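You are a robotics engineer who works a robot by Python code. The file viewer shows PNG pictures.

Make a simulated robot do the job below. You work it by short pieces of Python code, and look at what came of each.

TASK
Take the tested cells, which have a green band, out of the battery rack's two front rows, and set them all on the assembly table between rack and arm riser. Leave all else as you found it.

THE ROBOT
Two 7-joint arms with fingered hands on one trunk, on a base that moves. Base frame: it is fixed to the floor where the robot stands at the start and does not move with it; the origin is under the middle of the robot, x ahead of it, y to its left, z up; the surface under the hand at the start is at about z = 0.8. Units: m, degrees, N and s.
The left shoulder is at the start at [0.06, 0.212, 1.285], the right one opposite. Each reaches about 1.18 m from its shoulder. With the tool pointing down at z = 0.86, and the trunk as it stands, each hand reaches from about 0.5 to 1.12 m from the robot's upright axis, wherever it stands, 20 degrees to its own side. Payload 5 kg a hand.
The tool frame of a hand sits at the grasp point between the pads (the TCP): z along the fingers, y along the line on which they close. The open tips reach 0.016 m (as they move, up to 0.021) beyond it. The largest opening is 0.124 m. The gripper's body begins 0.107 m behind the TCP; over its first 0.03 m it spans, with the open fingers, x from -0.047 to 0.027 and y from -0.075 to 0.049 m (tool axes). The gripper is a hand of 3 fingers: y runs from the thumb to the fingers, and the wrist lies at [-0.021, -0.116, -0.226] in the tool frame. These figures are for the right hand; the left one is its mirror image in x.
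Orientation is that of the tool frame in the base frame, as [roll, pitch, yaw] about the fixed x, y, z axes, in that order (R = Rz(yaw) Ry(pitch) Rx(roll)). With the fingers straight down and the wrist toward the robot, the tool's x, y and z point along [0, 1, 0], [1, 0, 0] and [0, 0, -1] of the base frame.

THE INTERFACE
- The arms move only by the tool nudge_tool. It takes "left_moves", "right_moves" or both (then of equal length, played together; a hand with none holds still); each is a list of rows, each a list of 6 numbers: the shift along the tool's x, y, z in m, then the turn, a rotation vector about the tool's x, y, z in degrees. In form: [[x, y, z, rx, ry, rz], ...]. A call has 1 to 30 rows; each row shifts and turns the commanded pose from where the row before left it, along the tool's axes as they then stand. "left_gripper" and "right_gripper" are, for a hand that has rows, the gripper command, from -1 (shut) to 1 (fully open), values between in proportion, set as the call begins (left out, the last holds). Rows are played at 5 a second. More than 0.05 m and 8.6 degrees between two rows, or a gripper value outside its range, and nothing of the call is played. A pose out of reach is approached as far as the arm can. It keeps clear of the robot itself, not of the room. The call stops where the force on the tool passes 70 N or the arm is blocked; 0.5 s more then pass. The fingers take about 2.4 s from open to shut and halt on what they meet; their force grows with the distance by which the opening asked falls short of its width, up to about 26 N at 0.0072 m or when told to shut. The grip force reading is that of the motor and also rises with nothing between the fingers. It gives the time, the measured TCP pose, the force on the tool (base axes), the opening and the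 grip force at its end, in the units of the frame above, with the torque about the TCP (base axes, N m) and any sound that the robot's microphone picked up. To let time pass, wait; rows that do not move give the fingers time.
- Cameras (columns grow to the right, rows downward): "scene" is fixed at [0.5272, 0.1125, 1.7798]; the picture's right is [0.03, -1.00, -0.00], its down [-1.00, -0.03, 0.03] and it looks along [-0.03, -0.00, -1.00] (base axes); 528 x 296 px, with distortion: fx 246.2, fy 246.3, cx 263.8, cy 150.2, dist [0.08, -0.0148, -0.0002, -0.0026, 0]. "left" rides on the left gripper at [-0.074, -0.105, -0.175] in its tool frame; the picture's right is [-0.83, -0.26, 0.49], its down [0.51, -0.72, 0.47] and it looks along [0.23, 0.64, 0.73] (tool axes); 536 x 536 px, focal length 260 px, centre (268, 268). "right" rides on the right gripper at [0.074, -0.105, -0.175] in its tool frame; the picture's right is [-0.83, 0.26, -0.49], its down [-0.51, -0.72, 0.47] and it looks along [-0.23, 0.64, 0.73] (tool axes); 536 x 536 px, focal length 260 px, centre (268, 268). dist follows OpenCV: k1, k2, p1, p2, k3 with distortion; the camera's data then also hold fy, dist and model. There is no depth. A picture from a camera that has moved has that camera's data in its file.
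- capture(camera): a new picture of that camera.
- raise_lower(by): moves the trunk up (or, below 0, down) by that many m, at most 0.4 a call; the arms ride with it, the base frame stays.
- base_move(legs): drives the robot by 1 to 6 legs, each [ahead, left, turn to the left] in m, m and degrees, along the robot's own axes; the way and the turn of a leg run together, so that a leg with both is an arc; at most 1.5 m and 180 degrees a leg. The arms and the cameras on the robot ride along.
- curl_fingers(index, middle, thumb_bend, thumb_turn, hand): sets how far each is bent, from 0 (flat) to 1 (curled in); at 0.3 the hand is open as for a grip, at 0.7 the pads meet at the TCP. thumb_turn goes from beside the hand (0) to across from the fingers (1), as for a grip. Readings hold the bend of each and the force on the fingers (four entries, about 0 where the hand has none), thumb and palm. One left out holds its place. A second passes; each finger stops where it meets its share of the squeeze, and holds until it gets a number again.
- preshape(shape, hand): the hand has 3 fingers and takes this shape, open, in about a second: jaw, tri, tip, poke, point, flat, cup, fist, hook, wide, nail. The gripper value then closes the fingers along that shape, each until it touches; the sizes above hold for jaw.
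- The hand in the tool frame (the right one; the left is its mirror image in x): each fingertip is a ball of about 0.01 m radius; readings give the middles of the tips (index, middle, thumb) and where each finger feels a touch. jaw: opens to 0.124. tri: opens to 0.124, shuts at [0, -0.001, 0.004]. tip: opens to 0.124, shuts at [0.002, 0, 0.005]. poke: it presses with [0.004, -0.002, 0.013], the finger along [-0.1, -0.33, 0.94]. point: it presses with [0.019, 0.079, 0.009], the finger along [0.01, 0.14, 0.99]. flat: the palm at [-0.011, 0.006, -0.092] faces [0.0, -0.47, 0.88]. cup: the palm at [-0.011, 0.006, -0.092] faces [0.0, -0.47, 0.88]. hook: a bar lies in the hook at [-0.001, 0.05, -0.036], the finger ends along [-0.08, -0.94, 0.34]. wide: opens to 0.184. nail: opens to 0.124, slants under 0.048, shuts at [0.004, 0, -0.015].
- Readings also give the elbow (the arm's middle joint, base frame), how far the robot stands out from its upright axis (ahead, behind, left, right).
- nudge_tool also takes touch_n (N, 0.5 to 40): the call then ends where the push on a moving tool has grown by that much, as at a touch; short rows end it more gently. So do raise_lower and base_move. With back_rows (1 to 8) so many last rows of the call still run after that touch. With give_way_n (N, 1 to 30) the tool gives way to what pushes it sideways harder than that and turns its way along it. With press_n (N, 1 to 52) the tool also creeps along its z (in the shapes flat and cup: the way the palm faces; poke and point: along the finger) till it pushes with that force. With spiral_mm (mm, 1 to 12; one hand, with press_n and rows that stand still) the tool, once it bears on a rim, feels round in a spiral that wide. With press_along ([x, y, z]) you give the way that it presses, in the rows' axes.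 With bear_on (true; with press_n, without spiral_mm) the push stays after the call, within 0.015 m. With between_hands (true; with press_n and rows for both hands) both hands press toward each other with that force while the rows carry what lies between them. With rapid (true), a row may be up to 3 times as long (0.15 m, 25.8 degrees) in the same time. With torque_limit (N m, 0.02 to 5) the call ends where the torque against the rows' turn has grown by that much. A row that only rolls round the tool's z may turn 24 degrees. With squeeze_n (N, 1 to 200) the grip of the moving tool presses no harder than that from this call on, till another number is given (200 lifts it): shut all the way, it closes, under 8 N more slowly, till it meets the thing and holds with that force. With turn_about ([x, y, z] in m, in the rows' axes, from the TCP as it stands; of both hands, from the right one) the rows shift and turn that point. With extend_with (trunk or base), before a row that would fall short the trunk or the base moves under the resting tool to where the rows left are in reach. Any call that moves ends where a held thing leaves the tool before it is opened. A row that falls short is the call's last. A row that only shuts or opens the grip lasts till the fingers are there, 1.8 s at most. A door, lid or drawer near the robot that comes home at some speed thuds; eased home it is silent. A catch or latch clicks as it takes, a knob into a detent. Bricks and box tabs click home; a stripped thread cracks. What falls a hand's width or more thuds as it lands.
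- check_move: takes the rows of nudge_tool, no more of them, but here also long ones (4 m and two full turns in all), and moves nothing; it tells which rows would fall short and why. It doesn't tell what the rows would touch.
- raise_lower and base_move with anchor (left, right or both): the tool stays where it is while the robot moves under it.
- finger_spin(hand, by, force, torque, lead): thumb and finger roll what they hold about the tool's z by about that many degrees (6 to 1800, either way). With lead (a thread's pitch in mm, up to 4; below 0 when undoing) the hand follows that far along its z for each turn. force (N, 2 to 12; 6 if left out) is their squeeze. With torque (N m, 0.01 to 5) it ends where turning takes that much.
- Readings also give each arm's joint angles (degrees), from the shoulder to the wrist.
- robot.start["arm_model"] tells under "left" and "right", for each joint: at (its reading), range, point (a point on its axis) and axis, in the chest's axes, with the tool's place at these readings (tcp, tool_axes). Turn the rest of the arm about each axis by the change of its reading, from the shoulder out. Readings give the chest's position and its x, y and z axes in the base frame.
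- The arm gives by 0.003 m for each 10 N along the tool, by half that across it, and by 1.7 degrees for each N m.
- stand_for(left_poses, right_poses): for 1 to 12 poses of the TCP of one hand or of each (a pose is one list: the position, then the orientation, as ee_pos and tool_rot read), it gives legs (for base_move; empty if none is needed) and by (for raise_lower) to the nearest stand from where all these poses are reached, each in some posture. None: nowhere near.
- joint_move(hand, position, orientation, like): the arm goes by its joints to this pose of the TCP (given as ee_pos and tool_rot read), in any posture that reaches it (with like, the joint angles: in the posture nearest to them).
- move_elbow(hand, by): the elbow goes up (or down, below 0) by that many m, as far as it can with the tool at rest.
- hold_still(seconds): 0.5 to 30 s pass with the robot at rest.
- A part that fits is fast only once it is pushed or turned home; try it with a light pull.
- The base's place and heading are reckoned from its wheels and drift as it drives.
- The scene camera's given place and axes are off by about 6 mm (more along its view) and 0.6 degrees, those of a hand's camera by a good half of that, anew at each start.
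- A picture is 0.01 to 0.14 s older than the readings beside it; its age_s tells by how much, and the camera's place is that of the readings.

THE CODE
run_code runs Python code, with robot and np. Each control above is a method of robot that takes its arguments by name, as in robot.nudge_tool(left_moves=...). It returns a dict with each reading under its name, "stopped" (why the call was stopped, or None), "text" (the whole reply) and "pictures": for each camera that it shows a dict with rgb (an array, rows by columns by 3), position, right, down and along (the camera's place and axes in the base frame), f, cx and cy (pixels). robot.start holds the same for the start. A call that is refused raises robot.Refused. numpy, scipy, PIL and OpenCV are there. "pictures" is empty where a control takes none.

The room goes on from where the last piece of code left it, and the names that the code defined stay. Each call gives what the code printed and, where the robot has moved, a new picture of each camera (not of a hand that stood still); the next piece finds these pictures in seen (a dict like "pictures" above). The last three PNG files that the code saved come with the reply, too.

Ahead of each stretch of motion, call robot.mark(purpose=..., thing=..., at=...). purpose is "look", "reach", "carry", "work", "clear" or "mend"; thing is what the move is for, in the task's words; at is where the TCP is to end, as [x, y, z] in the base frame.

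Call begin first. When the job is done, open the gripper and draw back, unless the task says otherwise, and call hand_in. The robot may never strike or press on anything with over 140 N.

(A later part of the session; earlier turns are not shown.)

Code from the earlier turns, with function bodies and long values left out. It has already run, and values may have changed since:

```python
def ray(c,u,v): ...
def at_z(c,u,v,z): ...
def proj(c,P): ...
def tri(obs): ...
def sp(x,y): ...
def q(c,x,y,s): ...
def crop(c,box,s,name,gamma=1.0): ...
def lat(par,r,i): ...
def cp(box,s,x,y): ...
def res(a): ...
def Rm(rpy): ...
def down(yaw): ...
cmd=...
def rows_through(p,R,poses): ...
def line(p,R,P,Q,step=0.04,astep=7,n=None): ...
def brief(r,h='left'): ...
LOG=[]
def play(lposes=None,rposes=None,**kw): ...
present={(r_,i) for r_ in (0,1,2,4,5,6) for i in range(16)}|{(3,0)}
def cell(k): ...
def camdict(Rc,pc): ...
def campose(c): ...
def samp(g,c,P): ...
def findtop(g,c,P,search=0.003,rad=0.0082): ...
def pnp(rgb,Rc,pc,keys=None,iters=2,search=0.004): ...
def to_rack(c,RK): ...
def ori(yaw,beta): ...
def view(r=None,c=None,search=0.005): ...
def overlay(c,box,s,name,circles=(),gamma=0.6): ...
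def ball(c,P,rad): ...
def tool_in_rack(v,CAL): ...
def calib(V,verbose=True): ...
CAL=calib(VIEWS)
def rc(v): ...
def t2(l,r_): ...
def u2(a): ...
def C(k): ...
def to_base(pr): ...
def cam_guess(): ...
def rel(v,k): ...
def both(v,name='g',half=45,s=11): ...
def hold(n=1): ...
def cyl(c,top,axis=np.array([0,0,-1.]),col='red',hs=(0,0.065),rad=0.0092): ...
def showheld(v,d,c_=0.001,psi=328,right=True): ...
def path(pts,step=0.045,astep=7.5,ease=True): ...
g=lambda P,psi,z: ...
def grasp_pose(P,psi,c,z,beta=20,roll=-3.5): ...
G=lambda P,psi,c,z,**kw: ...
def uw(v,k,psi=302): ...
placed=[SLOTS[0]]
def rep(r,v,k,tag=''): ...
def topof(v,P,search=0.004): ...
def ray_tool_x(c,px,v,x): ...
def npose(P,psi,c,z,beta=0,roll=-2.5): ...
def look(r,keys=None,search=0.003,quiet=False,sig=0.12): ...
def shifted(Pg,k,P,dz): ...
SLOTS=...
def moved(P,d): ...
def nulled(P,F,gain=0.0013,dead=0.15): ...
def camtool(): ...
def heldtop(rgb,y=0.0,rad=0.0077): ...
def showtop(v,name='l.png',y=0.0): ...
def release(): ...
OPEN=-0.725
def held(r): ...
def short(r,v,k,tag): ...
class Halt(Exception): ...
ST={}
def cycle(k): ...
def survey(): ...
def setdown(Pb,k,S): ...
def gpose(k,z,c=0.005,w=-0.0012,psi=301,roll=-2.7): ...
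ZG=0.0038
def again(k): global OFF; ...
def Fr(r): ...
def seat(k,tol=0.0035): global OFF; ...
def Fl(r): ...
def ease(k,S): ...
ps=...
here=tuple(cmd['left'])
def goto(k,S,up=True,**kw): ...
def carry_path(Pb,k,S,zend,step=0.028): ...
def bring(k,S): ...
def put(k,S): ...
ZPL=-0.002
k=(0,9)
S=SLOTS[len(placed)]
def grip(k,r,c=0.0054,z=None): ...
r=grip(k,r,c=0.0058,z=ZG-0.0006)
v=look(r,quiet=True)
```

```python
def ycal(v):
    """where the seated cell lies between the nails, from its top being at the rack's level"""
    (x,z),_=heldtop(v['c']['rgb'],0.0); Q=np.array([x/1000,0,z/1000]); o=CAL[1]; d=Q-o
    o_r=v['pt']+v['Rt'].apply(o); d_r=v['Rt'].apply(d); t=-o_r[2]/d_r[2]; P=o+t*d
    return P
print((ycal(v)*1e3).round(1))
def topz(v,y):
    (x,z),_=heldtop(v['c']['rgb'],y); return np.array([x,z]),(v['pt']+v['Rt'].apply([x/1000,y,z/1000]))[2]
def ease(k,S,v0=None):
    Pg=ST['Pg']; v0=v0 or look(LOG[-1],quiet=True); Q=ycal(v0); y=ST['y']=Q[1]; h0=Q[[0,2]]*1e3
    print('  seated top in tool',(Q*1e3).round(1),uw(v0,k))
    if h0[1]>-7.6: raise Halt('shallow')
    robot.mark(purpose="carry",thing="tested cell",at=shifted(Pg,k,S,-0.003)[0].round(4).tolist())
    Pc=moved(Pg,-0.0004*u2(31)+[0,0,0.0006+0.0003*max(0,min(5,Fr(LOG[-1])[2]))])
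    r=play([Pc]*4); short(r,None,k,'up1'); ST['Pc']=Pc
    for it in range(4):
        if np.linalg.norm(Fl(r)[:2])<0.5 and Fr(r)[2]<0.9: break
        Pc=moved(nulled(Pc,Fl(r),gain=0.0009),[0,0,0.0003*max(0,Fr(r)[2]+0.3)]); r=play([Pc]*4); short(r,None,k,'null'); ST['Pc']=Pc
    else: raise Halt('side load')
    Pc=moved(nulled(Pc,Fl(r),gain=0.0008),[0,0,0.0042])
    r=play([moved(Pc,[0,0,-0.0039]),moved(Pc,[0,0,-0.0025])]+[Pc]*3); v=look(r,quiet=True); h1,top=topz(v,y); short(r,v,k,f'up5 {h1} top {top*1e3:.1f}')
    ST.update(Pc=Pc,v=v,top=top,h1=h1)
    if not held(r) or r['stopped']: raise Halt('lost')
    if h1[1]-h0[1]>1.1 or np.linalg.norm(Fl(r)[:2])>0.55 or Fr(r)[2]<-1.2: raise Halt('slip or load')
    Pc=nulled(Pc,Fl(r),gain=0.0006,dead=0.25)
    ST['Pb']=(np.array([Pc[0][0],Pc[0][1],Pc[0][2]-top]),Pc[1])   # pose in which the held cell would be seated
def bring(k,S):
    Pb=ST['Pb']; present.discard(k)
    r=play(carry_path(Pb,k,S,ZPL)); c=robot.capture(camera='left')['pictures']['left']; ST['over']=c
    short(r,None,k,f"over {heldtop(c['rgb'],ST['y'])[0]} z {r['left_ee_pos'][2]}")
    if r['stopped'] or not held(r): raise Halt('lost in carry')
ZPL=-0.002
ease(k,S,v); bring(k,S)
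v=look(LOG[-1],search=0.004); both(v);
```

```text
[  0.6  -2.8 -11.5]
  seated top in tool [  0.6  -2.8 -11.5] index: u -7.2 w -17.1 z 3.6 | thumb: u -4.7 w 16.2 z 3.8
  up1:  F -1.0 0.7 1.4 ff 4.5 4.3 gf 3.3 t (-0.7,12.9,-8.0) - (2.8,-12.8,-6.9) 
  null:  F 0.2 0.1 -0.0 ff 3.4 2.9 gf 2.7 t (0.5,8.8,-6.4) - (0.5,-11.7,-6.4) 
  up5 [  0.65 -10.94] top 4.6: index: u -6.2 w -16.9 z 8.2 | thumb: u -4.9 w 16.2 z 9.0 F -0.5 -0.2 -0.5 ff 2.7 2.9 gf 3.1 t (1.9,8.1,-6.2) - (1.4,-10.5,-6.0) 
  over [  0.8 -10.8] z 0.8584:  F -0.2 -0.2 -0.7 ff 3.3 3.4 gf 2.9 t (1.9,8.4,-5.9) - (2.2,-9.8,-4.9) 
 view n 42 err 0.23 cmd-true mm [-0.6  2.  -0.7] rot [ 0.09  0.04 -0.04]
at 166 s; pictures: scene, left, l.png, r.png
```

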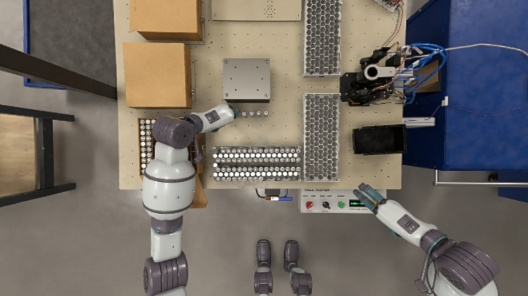

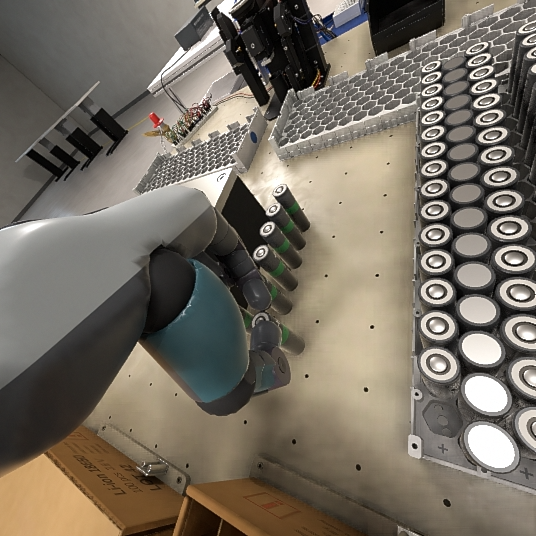

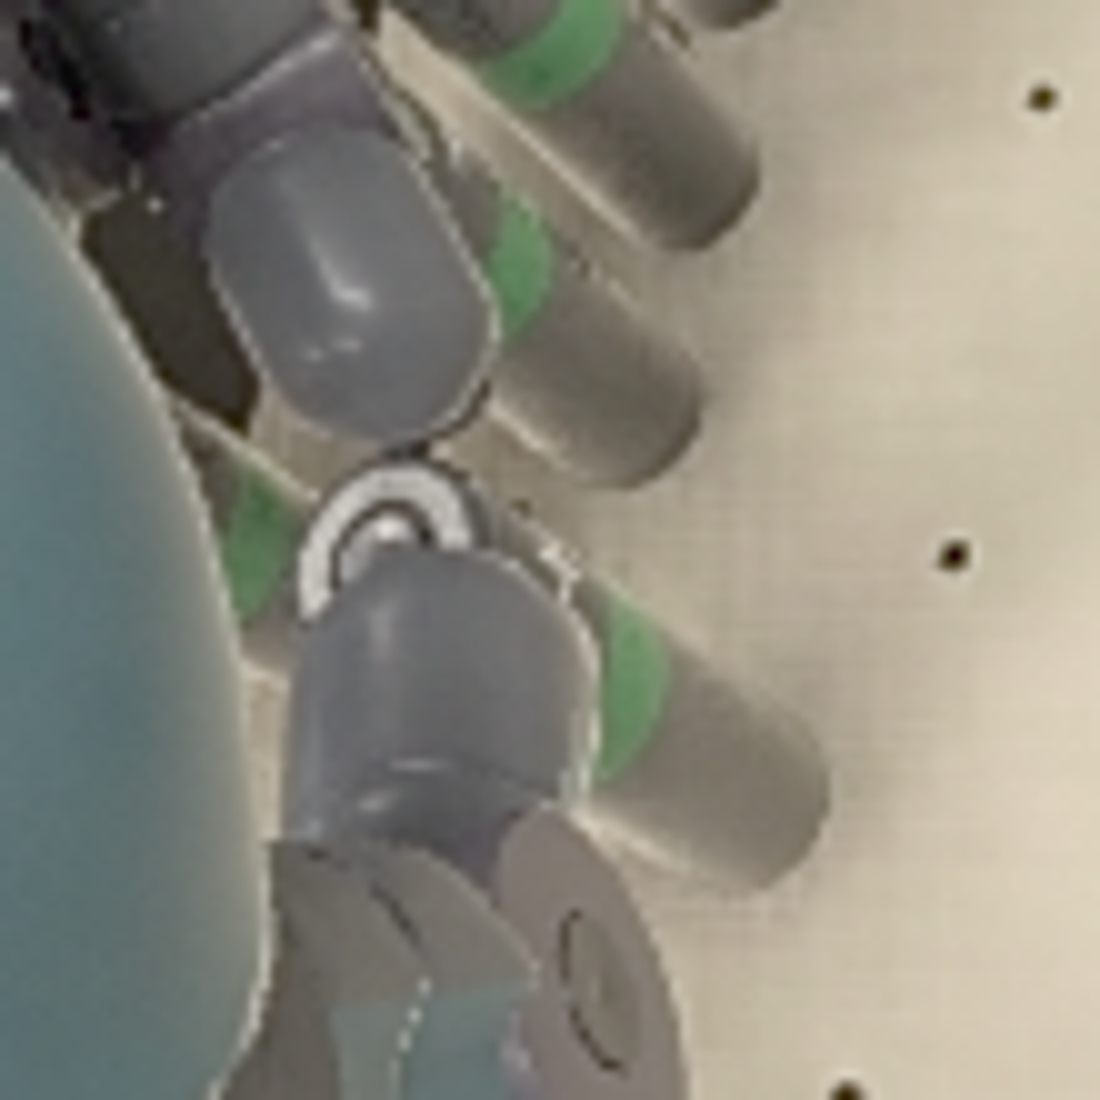

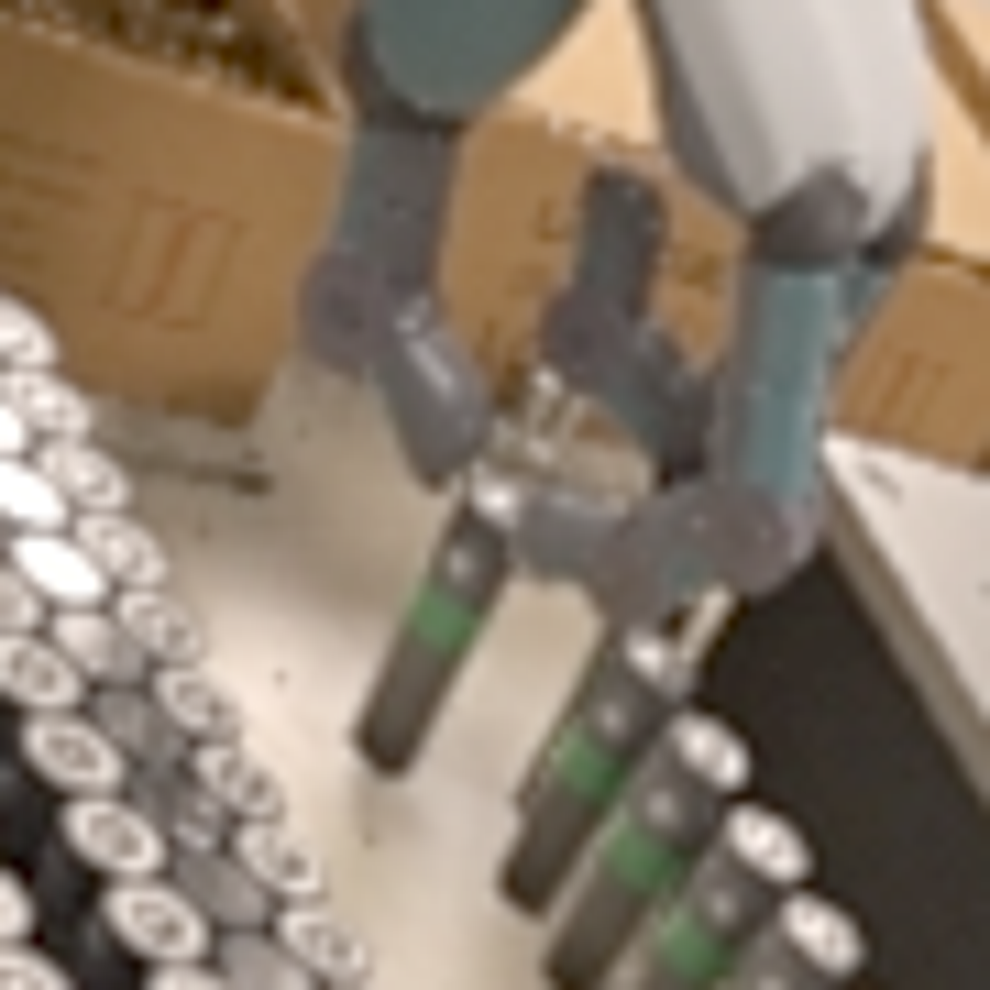

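```python
import inspect
ZPL=-0.0028
r=play([shifted(ST['Pb'],k,S,ZPL)]*2); short(r,None,k,f"z {r['left_ee_pos'][2]}")
put(k,S); short(LOG[-1],None,k,'open')
survey()
c=robot.capture(camera='left')['pictures']['left']; overlay(c,(150,220,390,460),4,'l.png',[])
```

```text
z 0.8566:  F -1.0 0.3 -0.2 ff 3.3 3.4 gf 2.8 t (1.2,8.4,-6.1) - (1.6,-9.8,-4.7) 
  open:  F -0.1 0.1 -0.4 ff 0.0 0.0 gf 0.0 t - - -
at 168 s; pictures: scene, left, r.png, l.png
```

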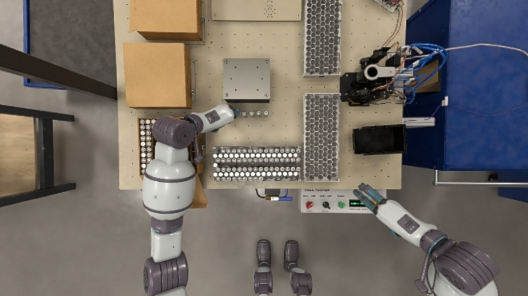

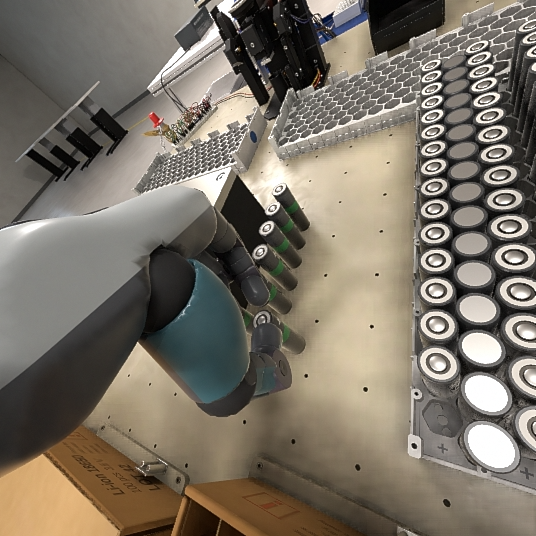

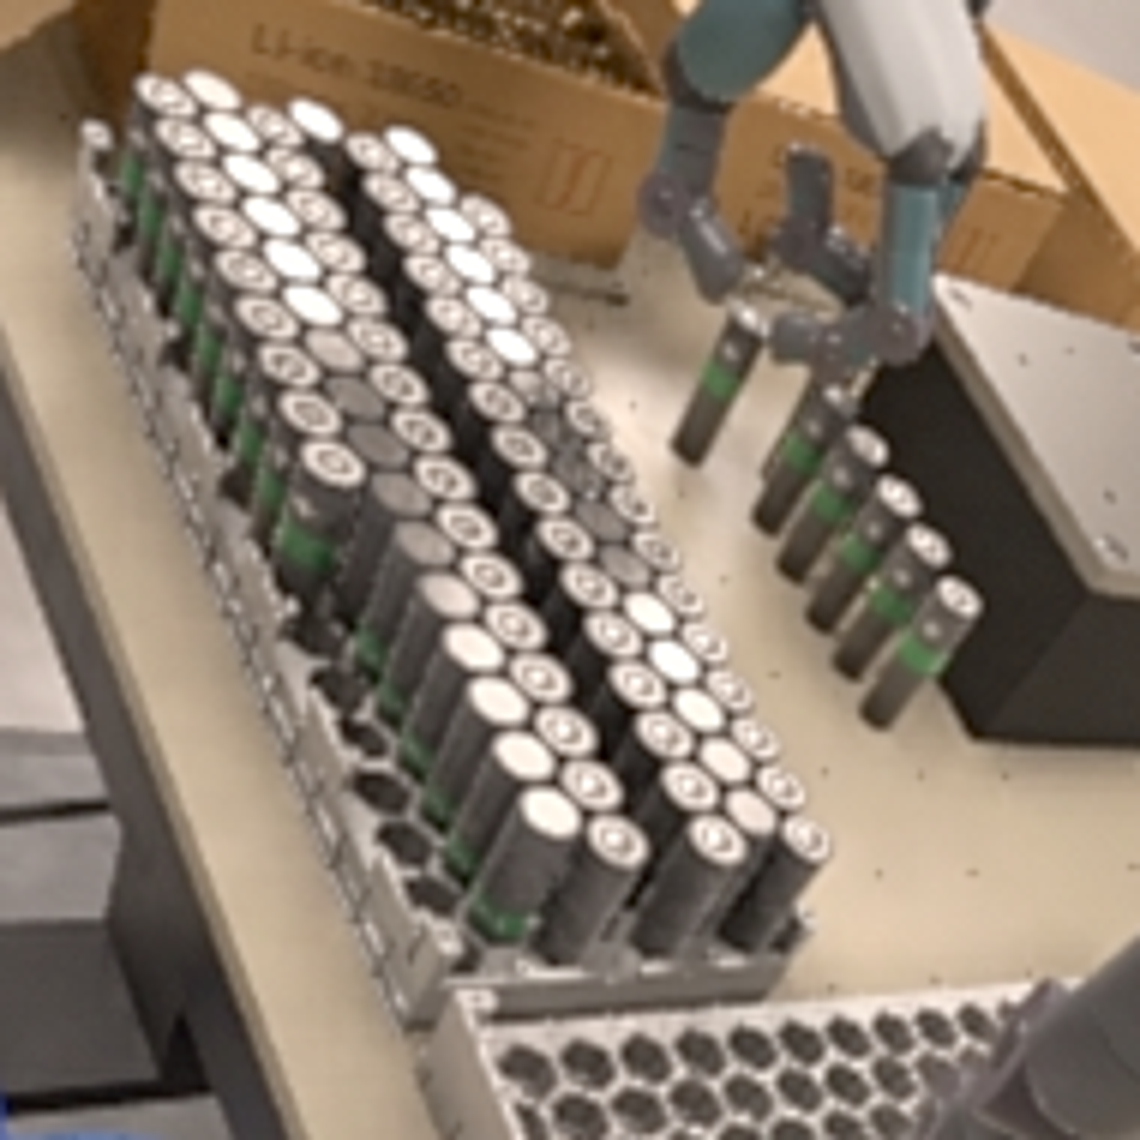

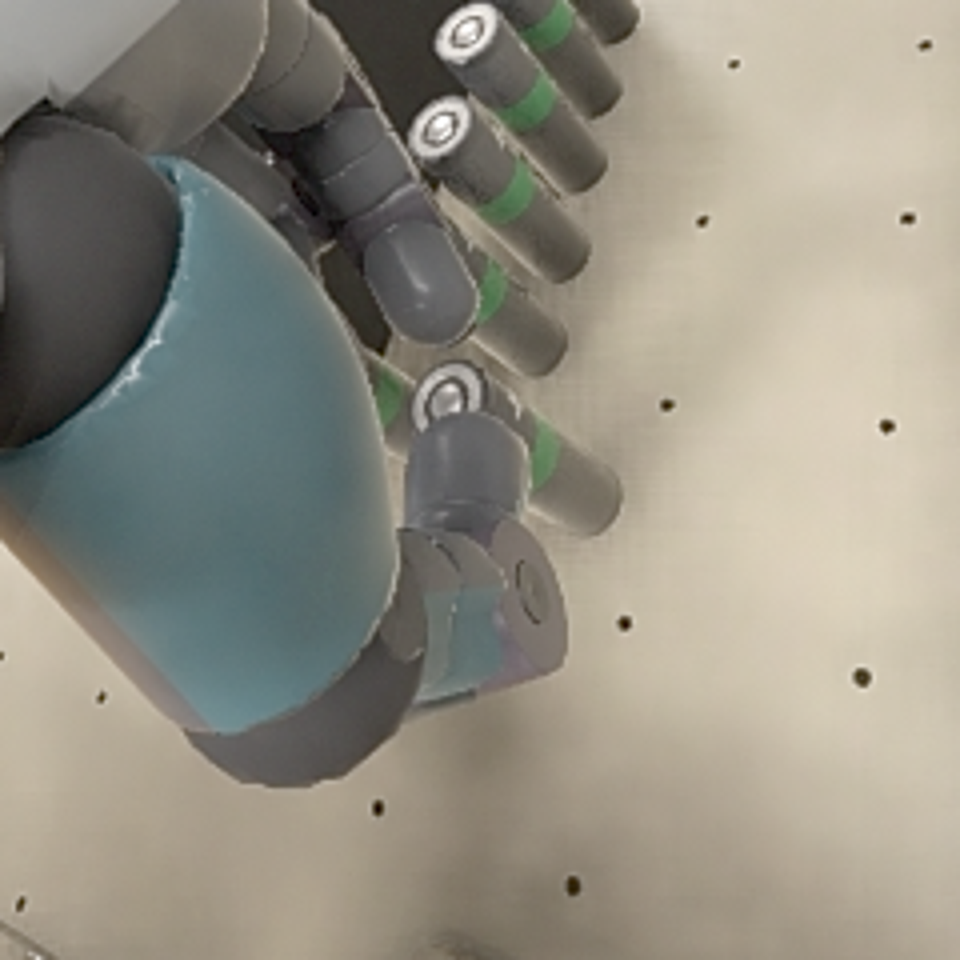

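```python
def run(k):
    try:
        cycle(k); return True
    except Halt as e:
        print('HALT',k,e); return False
k=(0,8); S=SLOTS[len(placed)]
ok=run(k); survey()
c=robot.capture(camera='left')['pictures']['left']; overlay(c,(150,220,390,460),4,'l.png',[])
```

```text
cell (0, 8) n 34 off [-0.6  1.   0.1]
  down: index: u -6.5 w -18.9 z 3.9 | thumb: u -5.1 w 17.8 z 4.2 F -0.1 0.2 2.2 ff 2.5 0.0 gf 0.1 t (-2.9,27.5,-6.8) - - 
  shut:  F -0.7 1.3 1.7 ff 6.6 4.7 gf 5.1 t (-0.6,14.2,-6.5) - (2.7,-10.6,-6.4) 
  seated top in tool [  1.6  -2.4 -11.7] index: u -6.5 w -16.6 z 5.0 | thumb: u -4.9 w 16.6 z 3.0
  up1:  F -0.1 0.1 0.3 ff 5.1 4.1 gf 4.7 t (-0.4,11.2,-7.2) - (3.6,-9.6,-6.0) 
  up5 [  1.39 -11.52] top 4.1: index: u -6.3 w -16.4 z 7.4 | thumb: u -4.8 w 16.7 z 7.3 F -0.2 0.2 -0.5 ff 3.0 3.0 gf 2.6 t (1.3,8.3,-6.8) - (2.0,-10.1,-6.1) 
  over [  1.29 -11.04] z 0.8562:  F 0.5 0.3 -0.7 ff 3.0 2.9 gf 3.1 t (1.3,7.9,-6.3) - (1.6,-10.6,-5.2)
at 181 s; pictures: scene, left, r.png, l.png
```

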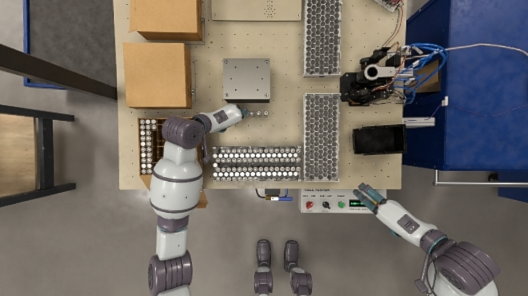

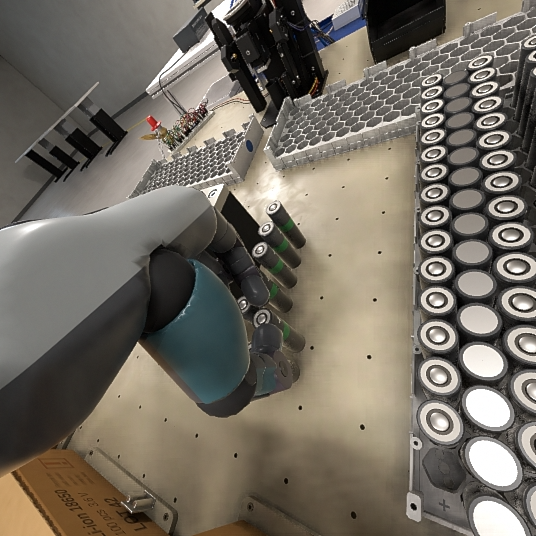

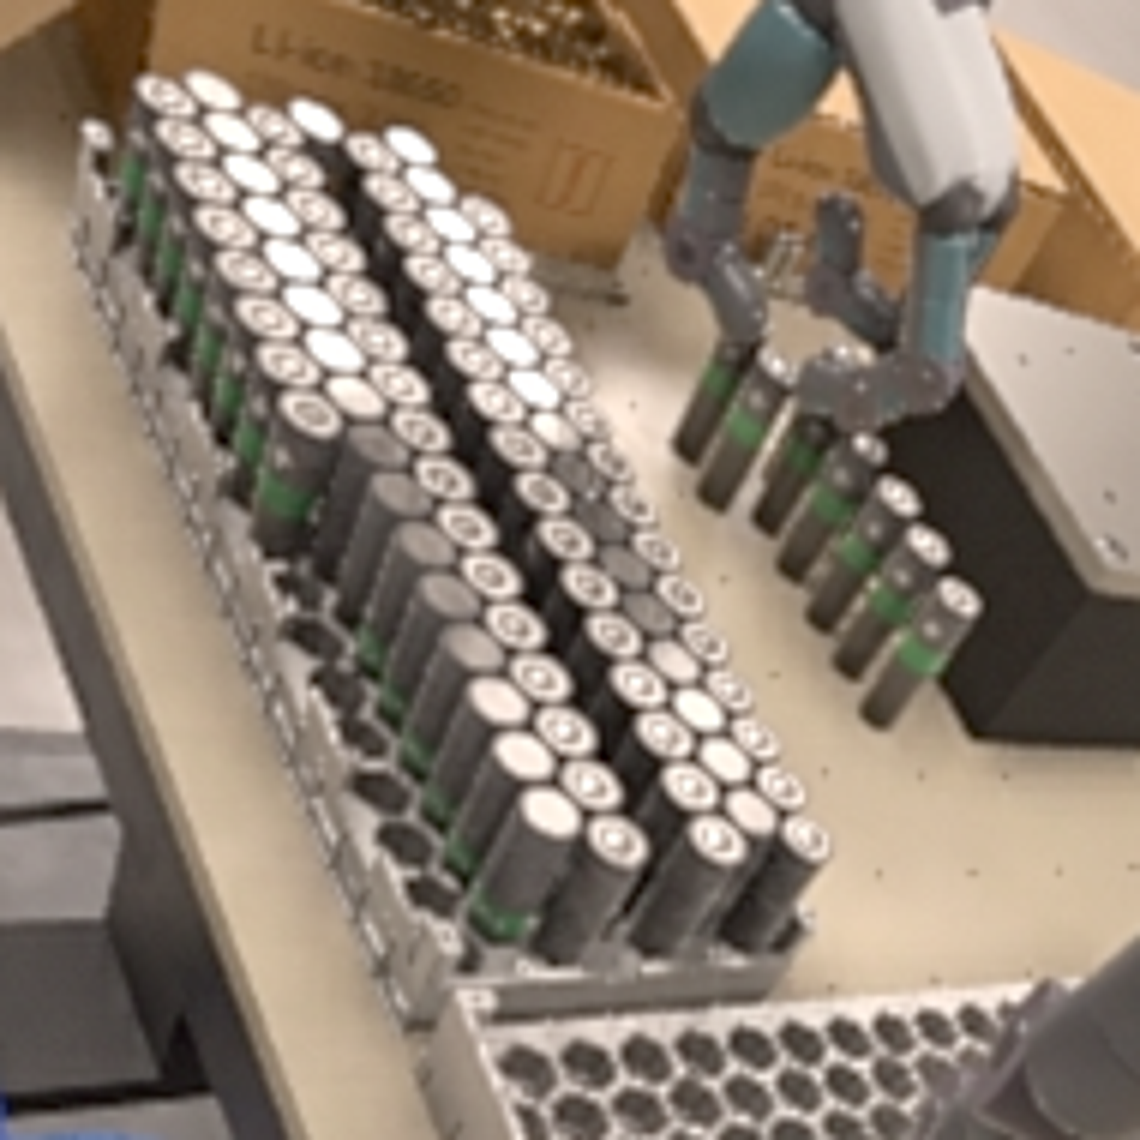

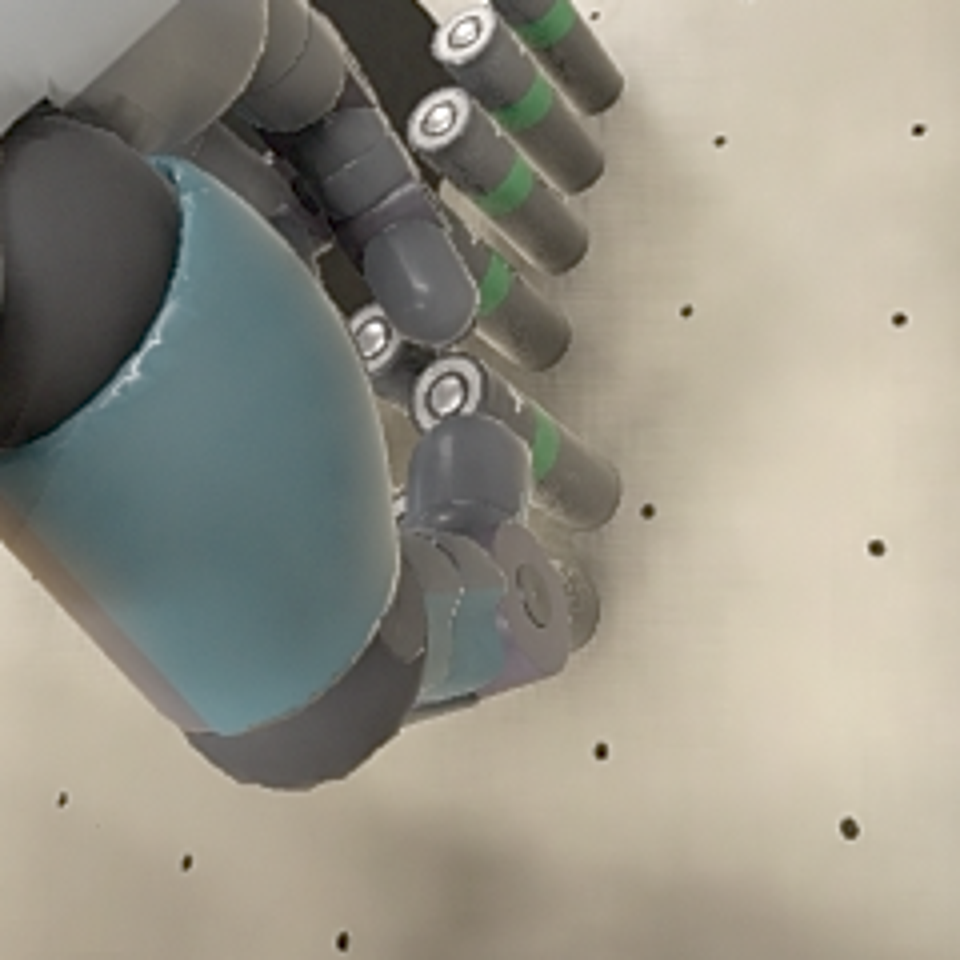

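```python
def survey(s=4):
    Rr=robot.capture(camera='right')['pictures']['right']
    overlay(Rr,(125,60,315,250),s,'r.png',[],gamma=0.7)
k=(0,7); S=SLOTS[len(placed)]
ok=run(k); survey()
```

```text
cell (0, 7) n 37 off [ 0.5  0.8 -0.3]
  down: index: u -5.9 w -19.3 z 5.3 | thumb: u -4.5 w 17.9 z 6.1 F -0.8 -0.1 3.2 ff 3.5 0.1 gf 0.0 t (-3.9,26.5,-6.7) - - 
  shut:  F -0.3 0.3 3.9 ff 8.0 4.4 gf 5.4 t (-0.9,17.3,-7.4) - (2.3,-10.6,-7.0) 
  seated top in tool [  0.9  -2.2 -11.2] index: u -6.0 w -17.9 z 3.7 | thumb: u -4.4 w 15.3 z 5.3
  up1:  F -0.3 -0.1 1.2 ff 4.4 3.4 gf 3.2 t (-1.1,13.8,-6.8) - (2.7,-11.5,-5.6) 
  null:  F -0.1 0.2 0.2 ff 3.6 3.2 gf 3.5 t (0.0,11.2,-6.7) - (1.9,-10.0,-5.7) 
  up5 [  1.2  -10.15] top 3.7: index: u -6.0 w -18.1 z 8.5 | thumb: u -4.3 w 15.2 z 10.2 F 0.0 -0.3 -0.7 ff 3.0 2.9 gf 3.5 t (1.2,8.4,-5.6) - (2.6,-10.1,-6.4) 
  over [  0.68 -10.19] z 0.8586:  F 0.0 -0.1 -0.4 ff 2.9 3.0 gf 3.1 t (1.6,7.8,-7.2) - (2.3,-10.1,-5.8)
at 195 s; pictures: scene, left, r.png
```

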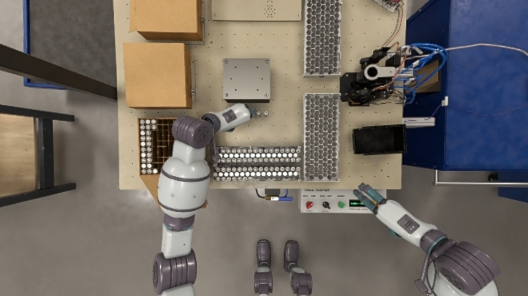

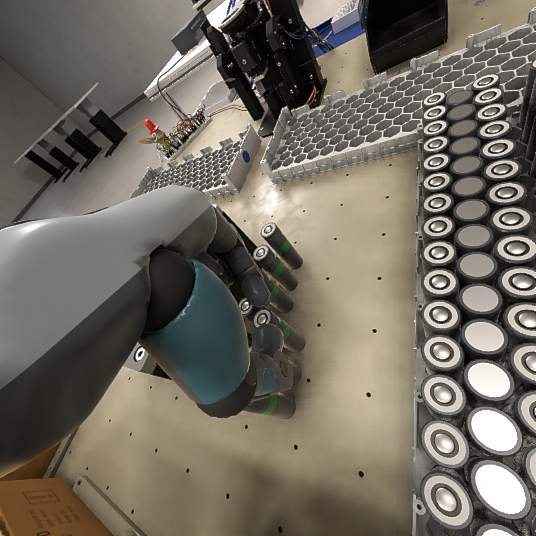

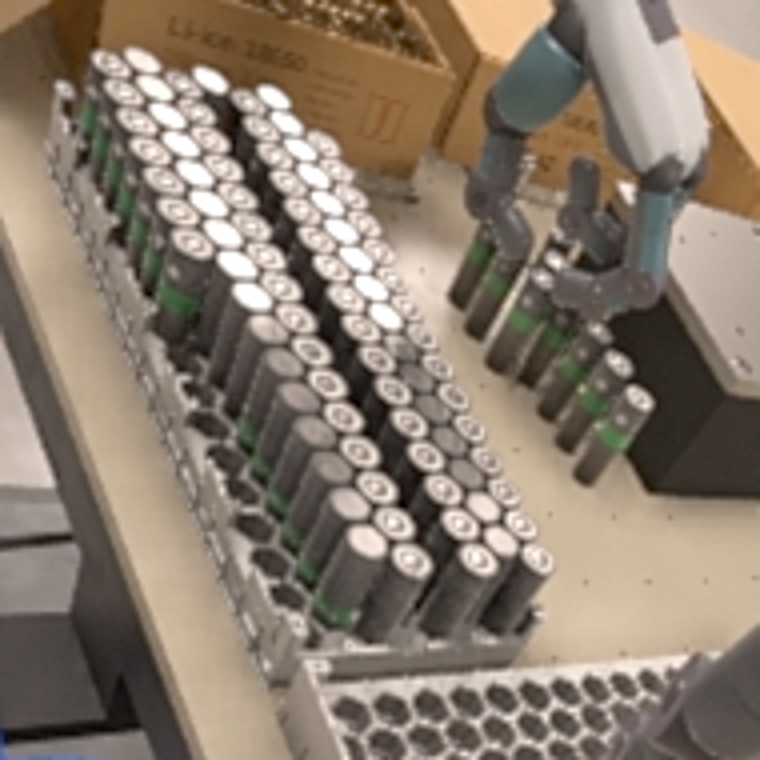

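```python
k=(0,6); S=SLOTS[len(placed)]
ok=run(k); survey()
```

```text
cell (0, 6) n 39 off [-0.5  1.1  0.9]
  down: index: u -5.5 w -20.4 z 5.0 | thumb: u -4.6 w 18.1 z 4.6 F 0.2 0.2 0.2 ff 0.5 0.1 gf 0.0 t (-3.1,25.9,-7.9) - - 
  shut:  F 0.1 0.3 1.9 ff 4.9 4.5 gf 4.9 t (-0.3,10.6,-6.4) - (1.5,-8.2,-5.9) 
  seated top in tool [  0.9  -1.6 -11. ] index: u -5.4 w -16.7 z 4.3 | thumb: u -4.4 w 16.8 z 5.4
  up1:  F 0.1 0.6 0.0 ff 3.3 3.8 gf 4.7 t (1.7,9.4,-5.6) - (1.9,-8.9,-5.5) 
  null:  F -0.4 0.4 -0.3 ff 3.4 3.7 gf 5.4 t (0.7,8.9,-6.3) - (2.1,-8.8,-6.0) 
  up5 [  0.98 -10.44] top 4.3: index: u -6.1 w -16.9 z 9.1 | thumb: u -5.2 w 15.3 z 8.9 F -0.1 -0.1 -0.7 ff 3.4 3.5 gf 5.1 t (0.6,9.0,-6.3) - (1.2,-9.1,-6.2) 
  over [  1.24 -10.31] z 0.859:  F -0.5 0.1 -0.8 ff 3.5 3.5 gf 5.5 t (0.6,8.7,-5.7) - (1.6,-8.4,-5.7)
at 209 s; pictures: scene, left, r.png
```

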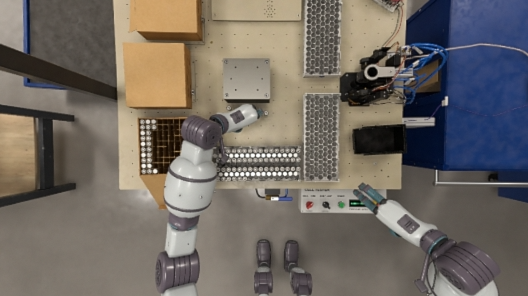

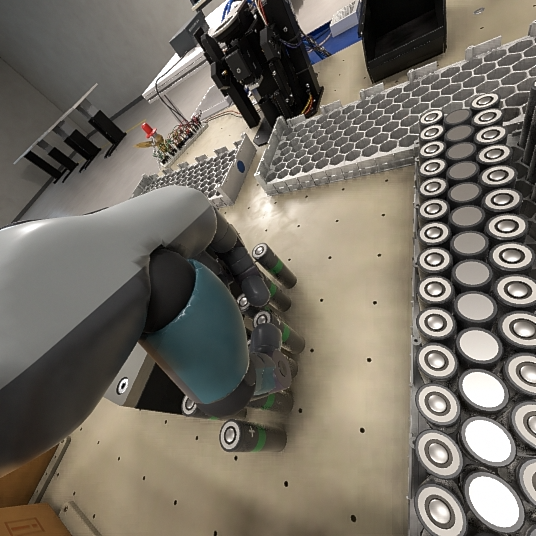

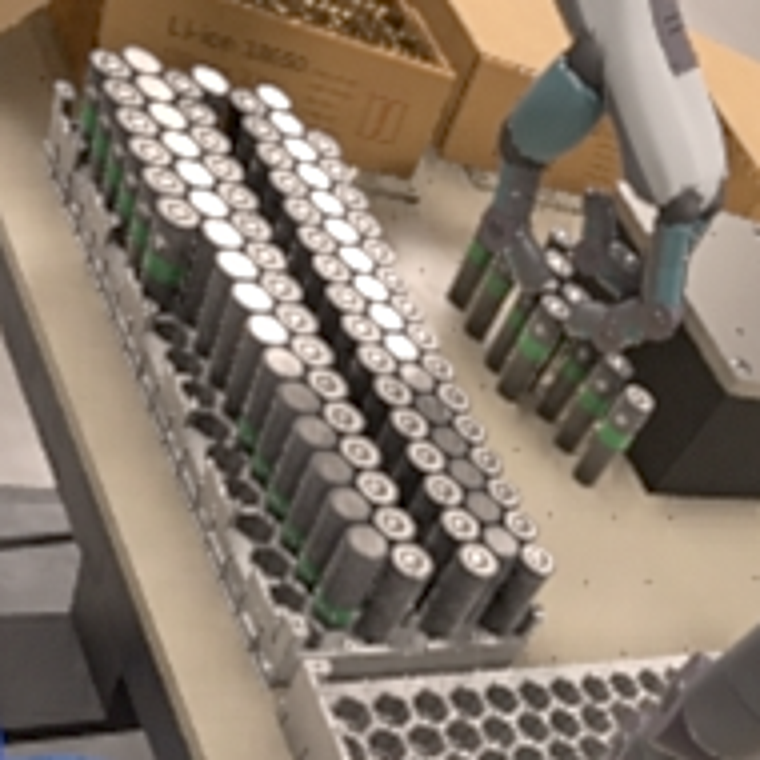

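```python
k=(0,5); S=SLOTS[len(placed)]
ok=run(k); survey()
```

```text
cell (0, 5) n 39 off [-0.5  1.7  0.4]
  down: index: u -5.3 w -18.6 z 4.3 | thumb: u -5.4 w 19.4 z 3.9 F -0.4 -0.0 1.6 ff 1.6 0.2 gf 0.1 t (-3.4,27.1,-7.5) - - 
  shut:  F -1.2 0.5 0.5 ff 4.2 4.3 gf 5.0 t (0.0,11.5,-6.7) - (2.8,-11.2,-6.7) 
  seated top in tool [  1.2  -1.7 -11.4] index: u -5.7 w -16.7 z 4.5 | thumb: u -4.8 w 16.2 z 4.2
  up1:  F -0.7 0.2 0.0 ff 3.7 3.9 gf 5.7 t (0.1,10.8,-6.6) - (2.6,-9.8,-6.8) 
  null:  F 0.5 0.1 0.2 ff 2.9 2.8 gf 3.2 t (0.3,9.1,-7.0) - (2.6,-9.5,-6.5) 
  null:  F -0.3 0.1 -0.1 ff 2.9 2.8 gf 2.7 t (1.0,9.0,-6.7) - (2.5,-10.2,-6.3) 
  up5 [  1.23 -10.98] top 4.0: index: u -5.6 w -16.6 z 9.3 | thumb: u -5.9 w 14.9 z 9.7 F -0.4 0.0 -0.4 ff 1.9 1.8 gf 3.1 t (2.0,7.7,-7.2) - (2.2,-9.2,-6.2) 
  over [  0.92 -10.85] z 0.8588:  F -0.1 -0.0 -0.4 ff 2.8 2.8 gf 3.0 t (0.3,8.7,-6.1) - (1.5,-9.3,-6.0)
at 224 s; pictures: scene, left, r.png
```

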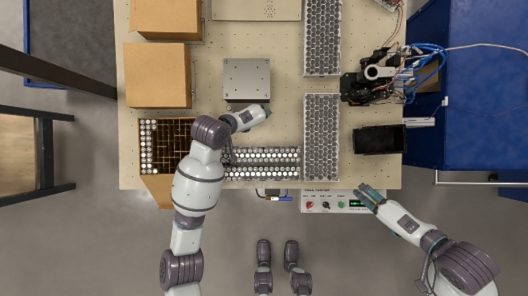

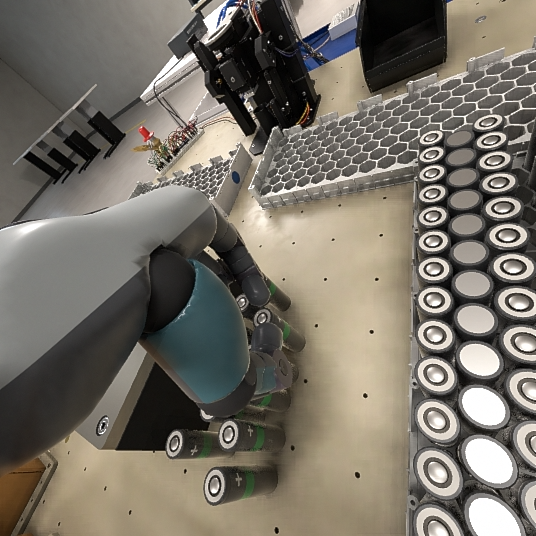

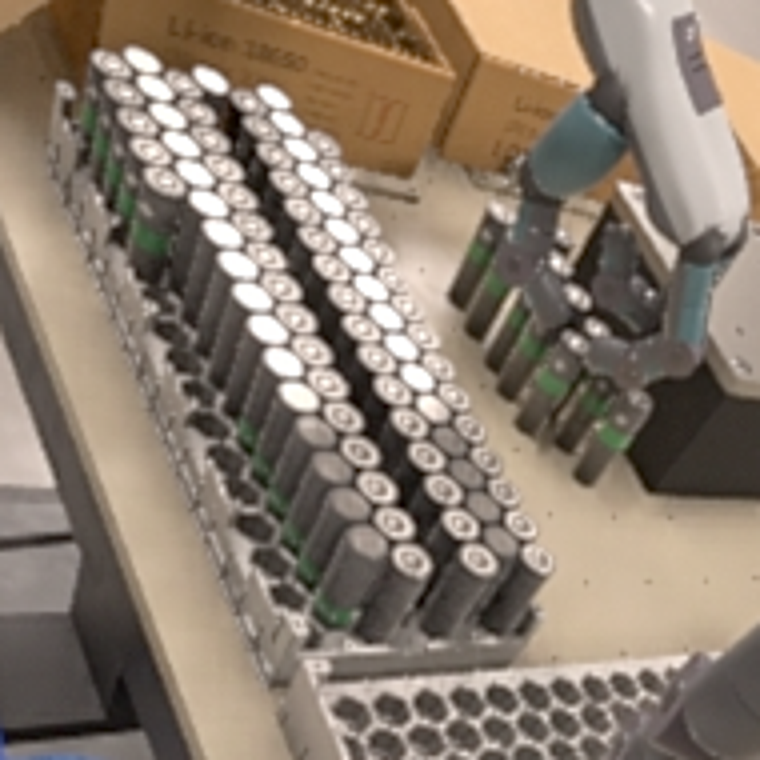

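```python
k=(0,4); S=SLOTS[len(placed)]
ok=run(k); survey()
```

```text
cell (0, 4) n 37 off [ 0.6  0.6 -0.6]
  down: index: u -5.8 w -20.3 z 5.5 | thumb: u -4.9 w 18.2 z 5.3 F -0.9 0.7 4.1 ff 3.4 0.1 gf 0.0 t (-3.0,25.6,-7.2) - - 
  shut:  F -0.7 0.7 3.6 ff 8.0 5.3 gf 4.7 t (-2.7,16.3,-7.7) - (1.7,-10.8,-6.2) 
  seated top in tool [  0.7  -2.3 -11.1] index: u -7.1 w -17.3 z 5.1 | thumb: u -4.7 w 15.3 z 3.9
  up1:  F -0.2 0.2 0.9 ff 3.7 2.8 gf 3.2 t (-0.8,13.9,-7.0) - (1.5,-10.1,-5.6) 
  up5 [  0.84 -10.66] top 3.4: index: u -6.8 w -18.0 z 7.9 | thumb: u -5.2 w 14.9 z 7.2 F -0.4 0.1 -0.8 ff 2.1 2.2 gf 2.5 t (0.0,8.1,-6.1) - (2.1,-10.0,-5.5) 
  over [  1.07 -10.11] z 0.8584:  F -0.3 0.1 -0.7 ff 3.1 3.2 gf 3.3 t (0.5,7.9,-6.5) - (2.0,-10.7,-6.3)
at 237 s; pictures: scene, left, r.png
```

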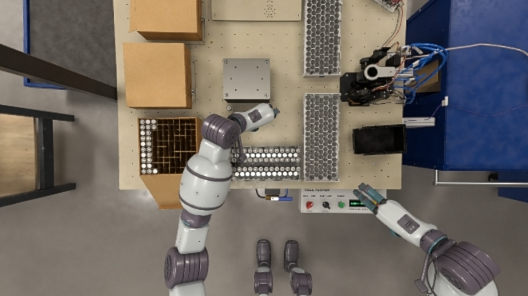

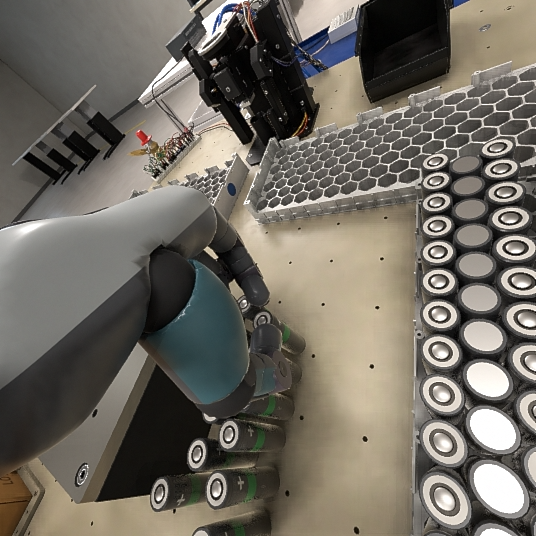

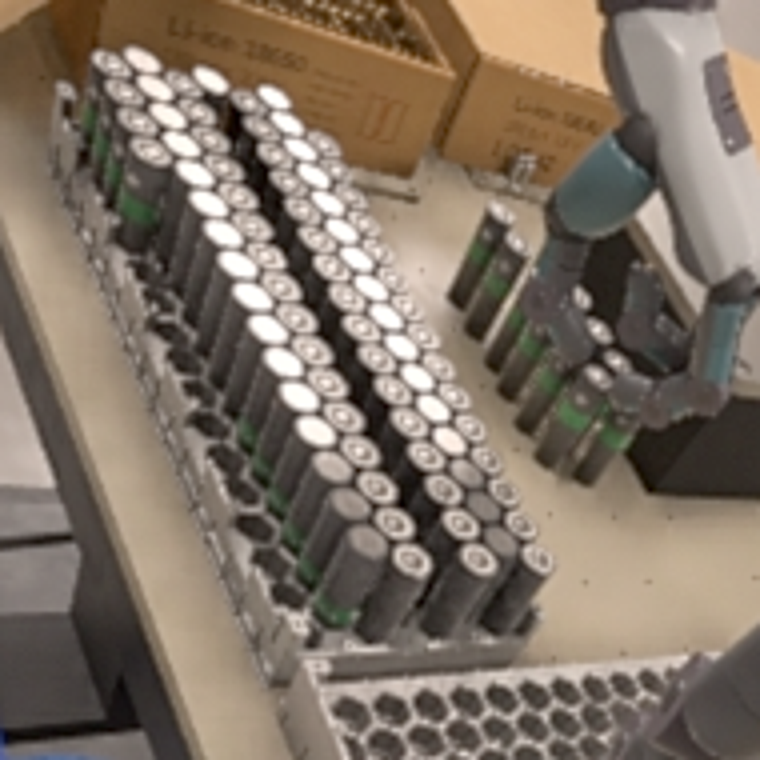

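```python
print([ (s*1e3).round(1)[:2].tolist() for s in SLOTS])
SL0=list(SLOTS)
SLOTS=[s for i,s in enumerate(SL0) if i<12 or -0.185<s[1]<-0.036]
print(len(SLOTS),[ (s*1e3).round(1)[:2].tolist() for s in SLOTS[12:]])
k=(0,3); S=SLOTS[len(placed)]
ok=run(k); survey()
```

```text
[[260.5, -43.5], [241.0, -70.8], [241.0, -97.2], [241.0, -123.8], [241.0, -150.2], [241.0, -176.8], [217.8, -31.0], [217.8, -57.5], [217.8, -84.0], [217.8, -110.5], [217.8, -137.0], [217.8, -163.5], [217.8, -190.0], [194.6, -44.2], [194.6, -70.8], [194.6, -97.2], [194.6, -123.8], [194.6, -150.2], [194.6, -176.8], [171.4, -31.0], [171.4, -57.5], [171.4, -84.0], [171.4, -110.5], [171.4, -137.0], [171.4, -163.5], [171.4, -190.0], [148.2, -44.2], [148.2, -70.8], [148.2, -97.2], [148.2, -123.8], [148.2, -150.2], [148.2, -176.8]]
29 [[194.6, -44.2], [194.6, -70.8], [194.6, -97.2], [194.6, -123.8], [194.6, -150.2], [194.6, -176.8], [171.4, -57.5], [171.4, -84.0], [171.4, -110.5], [171.4, -137.0], [171.4, -163.5], [148.2, -44.2], [148.2, -70.8], [148.2, -97.2], [148.2, -123.8], [148.2, -150.2], [148.2, -176.8]]
 cell (0, 3) n 37 off [-0.2  1.  -0.8]
  down: index: u -5.7 w -19.2 z 4.6 | thumb: u -5.1 w 18.2 z 5.0 F -1.1 0.2 3.9 ff 3.7 0.3 gf 0.1 t (-2.5,26.1,-7.4) - - 
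  shut:  F -2.1 0.5 2.4 ff 7.5 5.1 gf 4.8 t (-1.1,14.5,-6.8) - (3.5,-10.9,-5.7) 
  seated top in tool [  1.4  -1.4 -10.6] index: u -6.7 w -14.8 z 5.2 | thumb: u -5.2 w 16.1 z 4.0
  up1:  F -0.3 0.8 2.2 ff 7.3 4.9 gf 4.7 t (-0.7,15.9,-7.3) - (2.9,-9.3,-6.6) 
  null:  F -0.0 0.3 0.5 ff 3.9 2.8 gf 2.6 t (0.4,12.9,-5.9) - (1.2,-9.8,-6.1) 
  up5 [  1.22 -10.17] top 3.4: index: u -6.9 w -17.2 z 7.4 | thumb: u -6.2 w 15.8 z 8.9 F 0.1 -0.0 -0.5 ff 2.4 2.3 gf 2.8 t (1.2,9.4,-5.8) - (2.5,-9.2,-6.2) 
  over [ 1.66 -8.9 ] z 0.8582:  F -0.6 0.4 -0.4 ff 3.2 3.2 gf 3.2 t (1.2,7.4,-6.5) - (2.0,-10.9,-4.7)
at 251 s; pictures: scene, left, r.png
```

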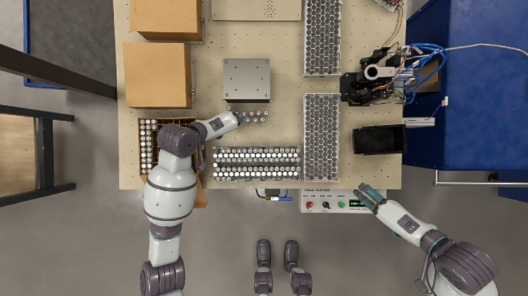

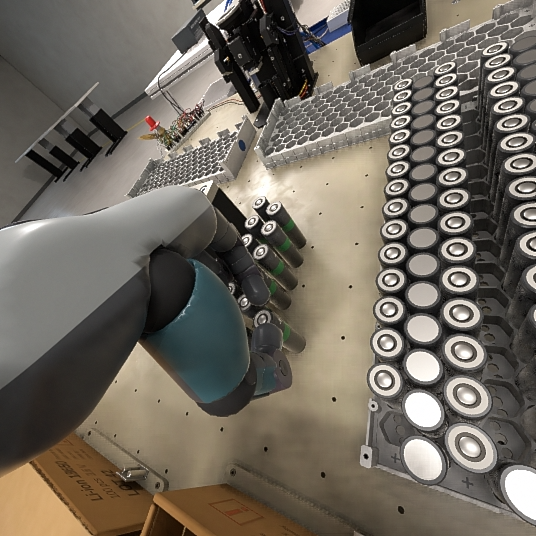

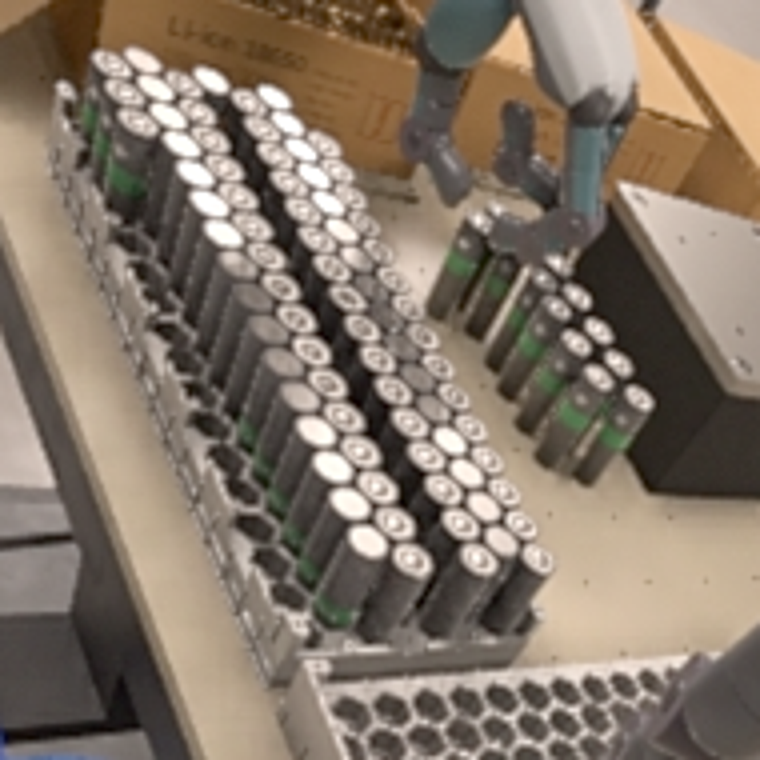

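```python
k=(0,2); S=SLOTS[len(placed)]
ok=run(k); survey()
```

```text
cell (0, 2) n 41 off [ 0.1  1.  -0.5]
  down: index: u -6.5 w -19.6 z 5.1 | thumb: u -5.3 w 18.7 z 5.5 F -0.7 0.7 2.4 ff 3.0 0.1 gf 0.1 t (-2.8,26.4,-8.0) - - 
  shut:  F -0.8 0.6 4.4 ff 8.5 4.5 gf 4.9 t (-0.4,15.8,-7.6) - (1.6,-11.6,-5.7) 
  seated top in tool [  1.7  -1.9 -10.4] index: u -6.9 w -17.0 z 4.3 | thumb: u -5.4 w 15.8 z 4.6
  up1:  F -0.3 0.4 1.3 ff 5.6 4.0 gf 5.1 t (-0.2,13.2,-7.1) - (1.7,-10.1,-6.1) 
  null:  F 0.1 -0.3 0.3 ff 3.9 3.3 gf 4.5 t (0.8,10.3,-6.4) - (3.2,-10.0,-5.9) 
  up5 [ 1.12 -9.02] top 2.5: index: u -6.9 w -17.3 z 8.2 | thumb: u -5.8 w 15.7 z 8.7 F 0.1 -0.1 -0.1 ff 2.3 2.3 gf 2.6 t (1.4,8.3,-6.2) - (2.2,-9.4,-5.9) 
HALT (0, 2) slip or load
at 258 s; pictures: scene, left, r.png
```

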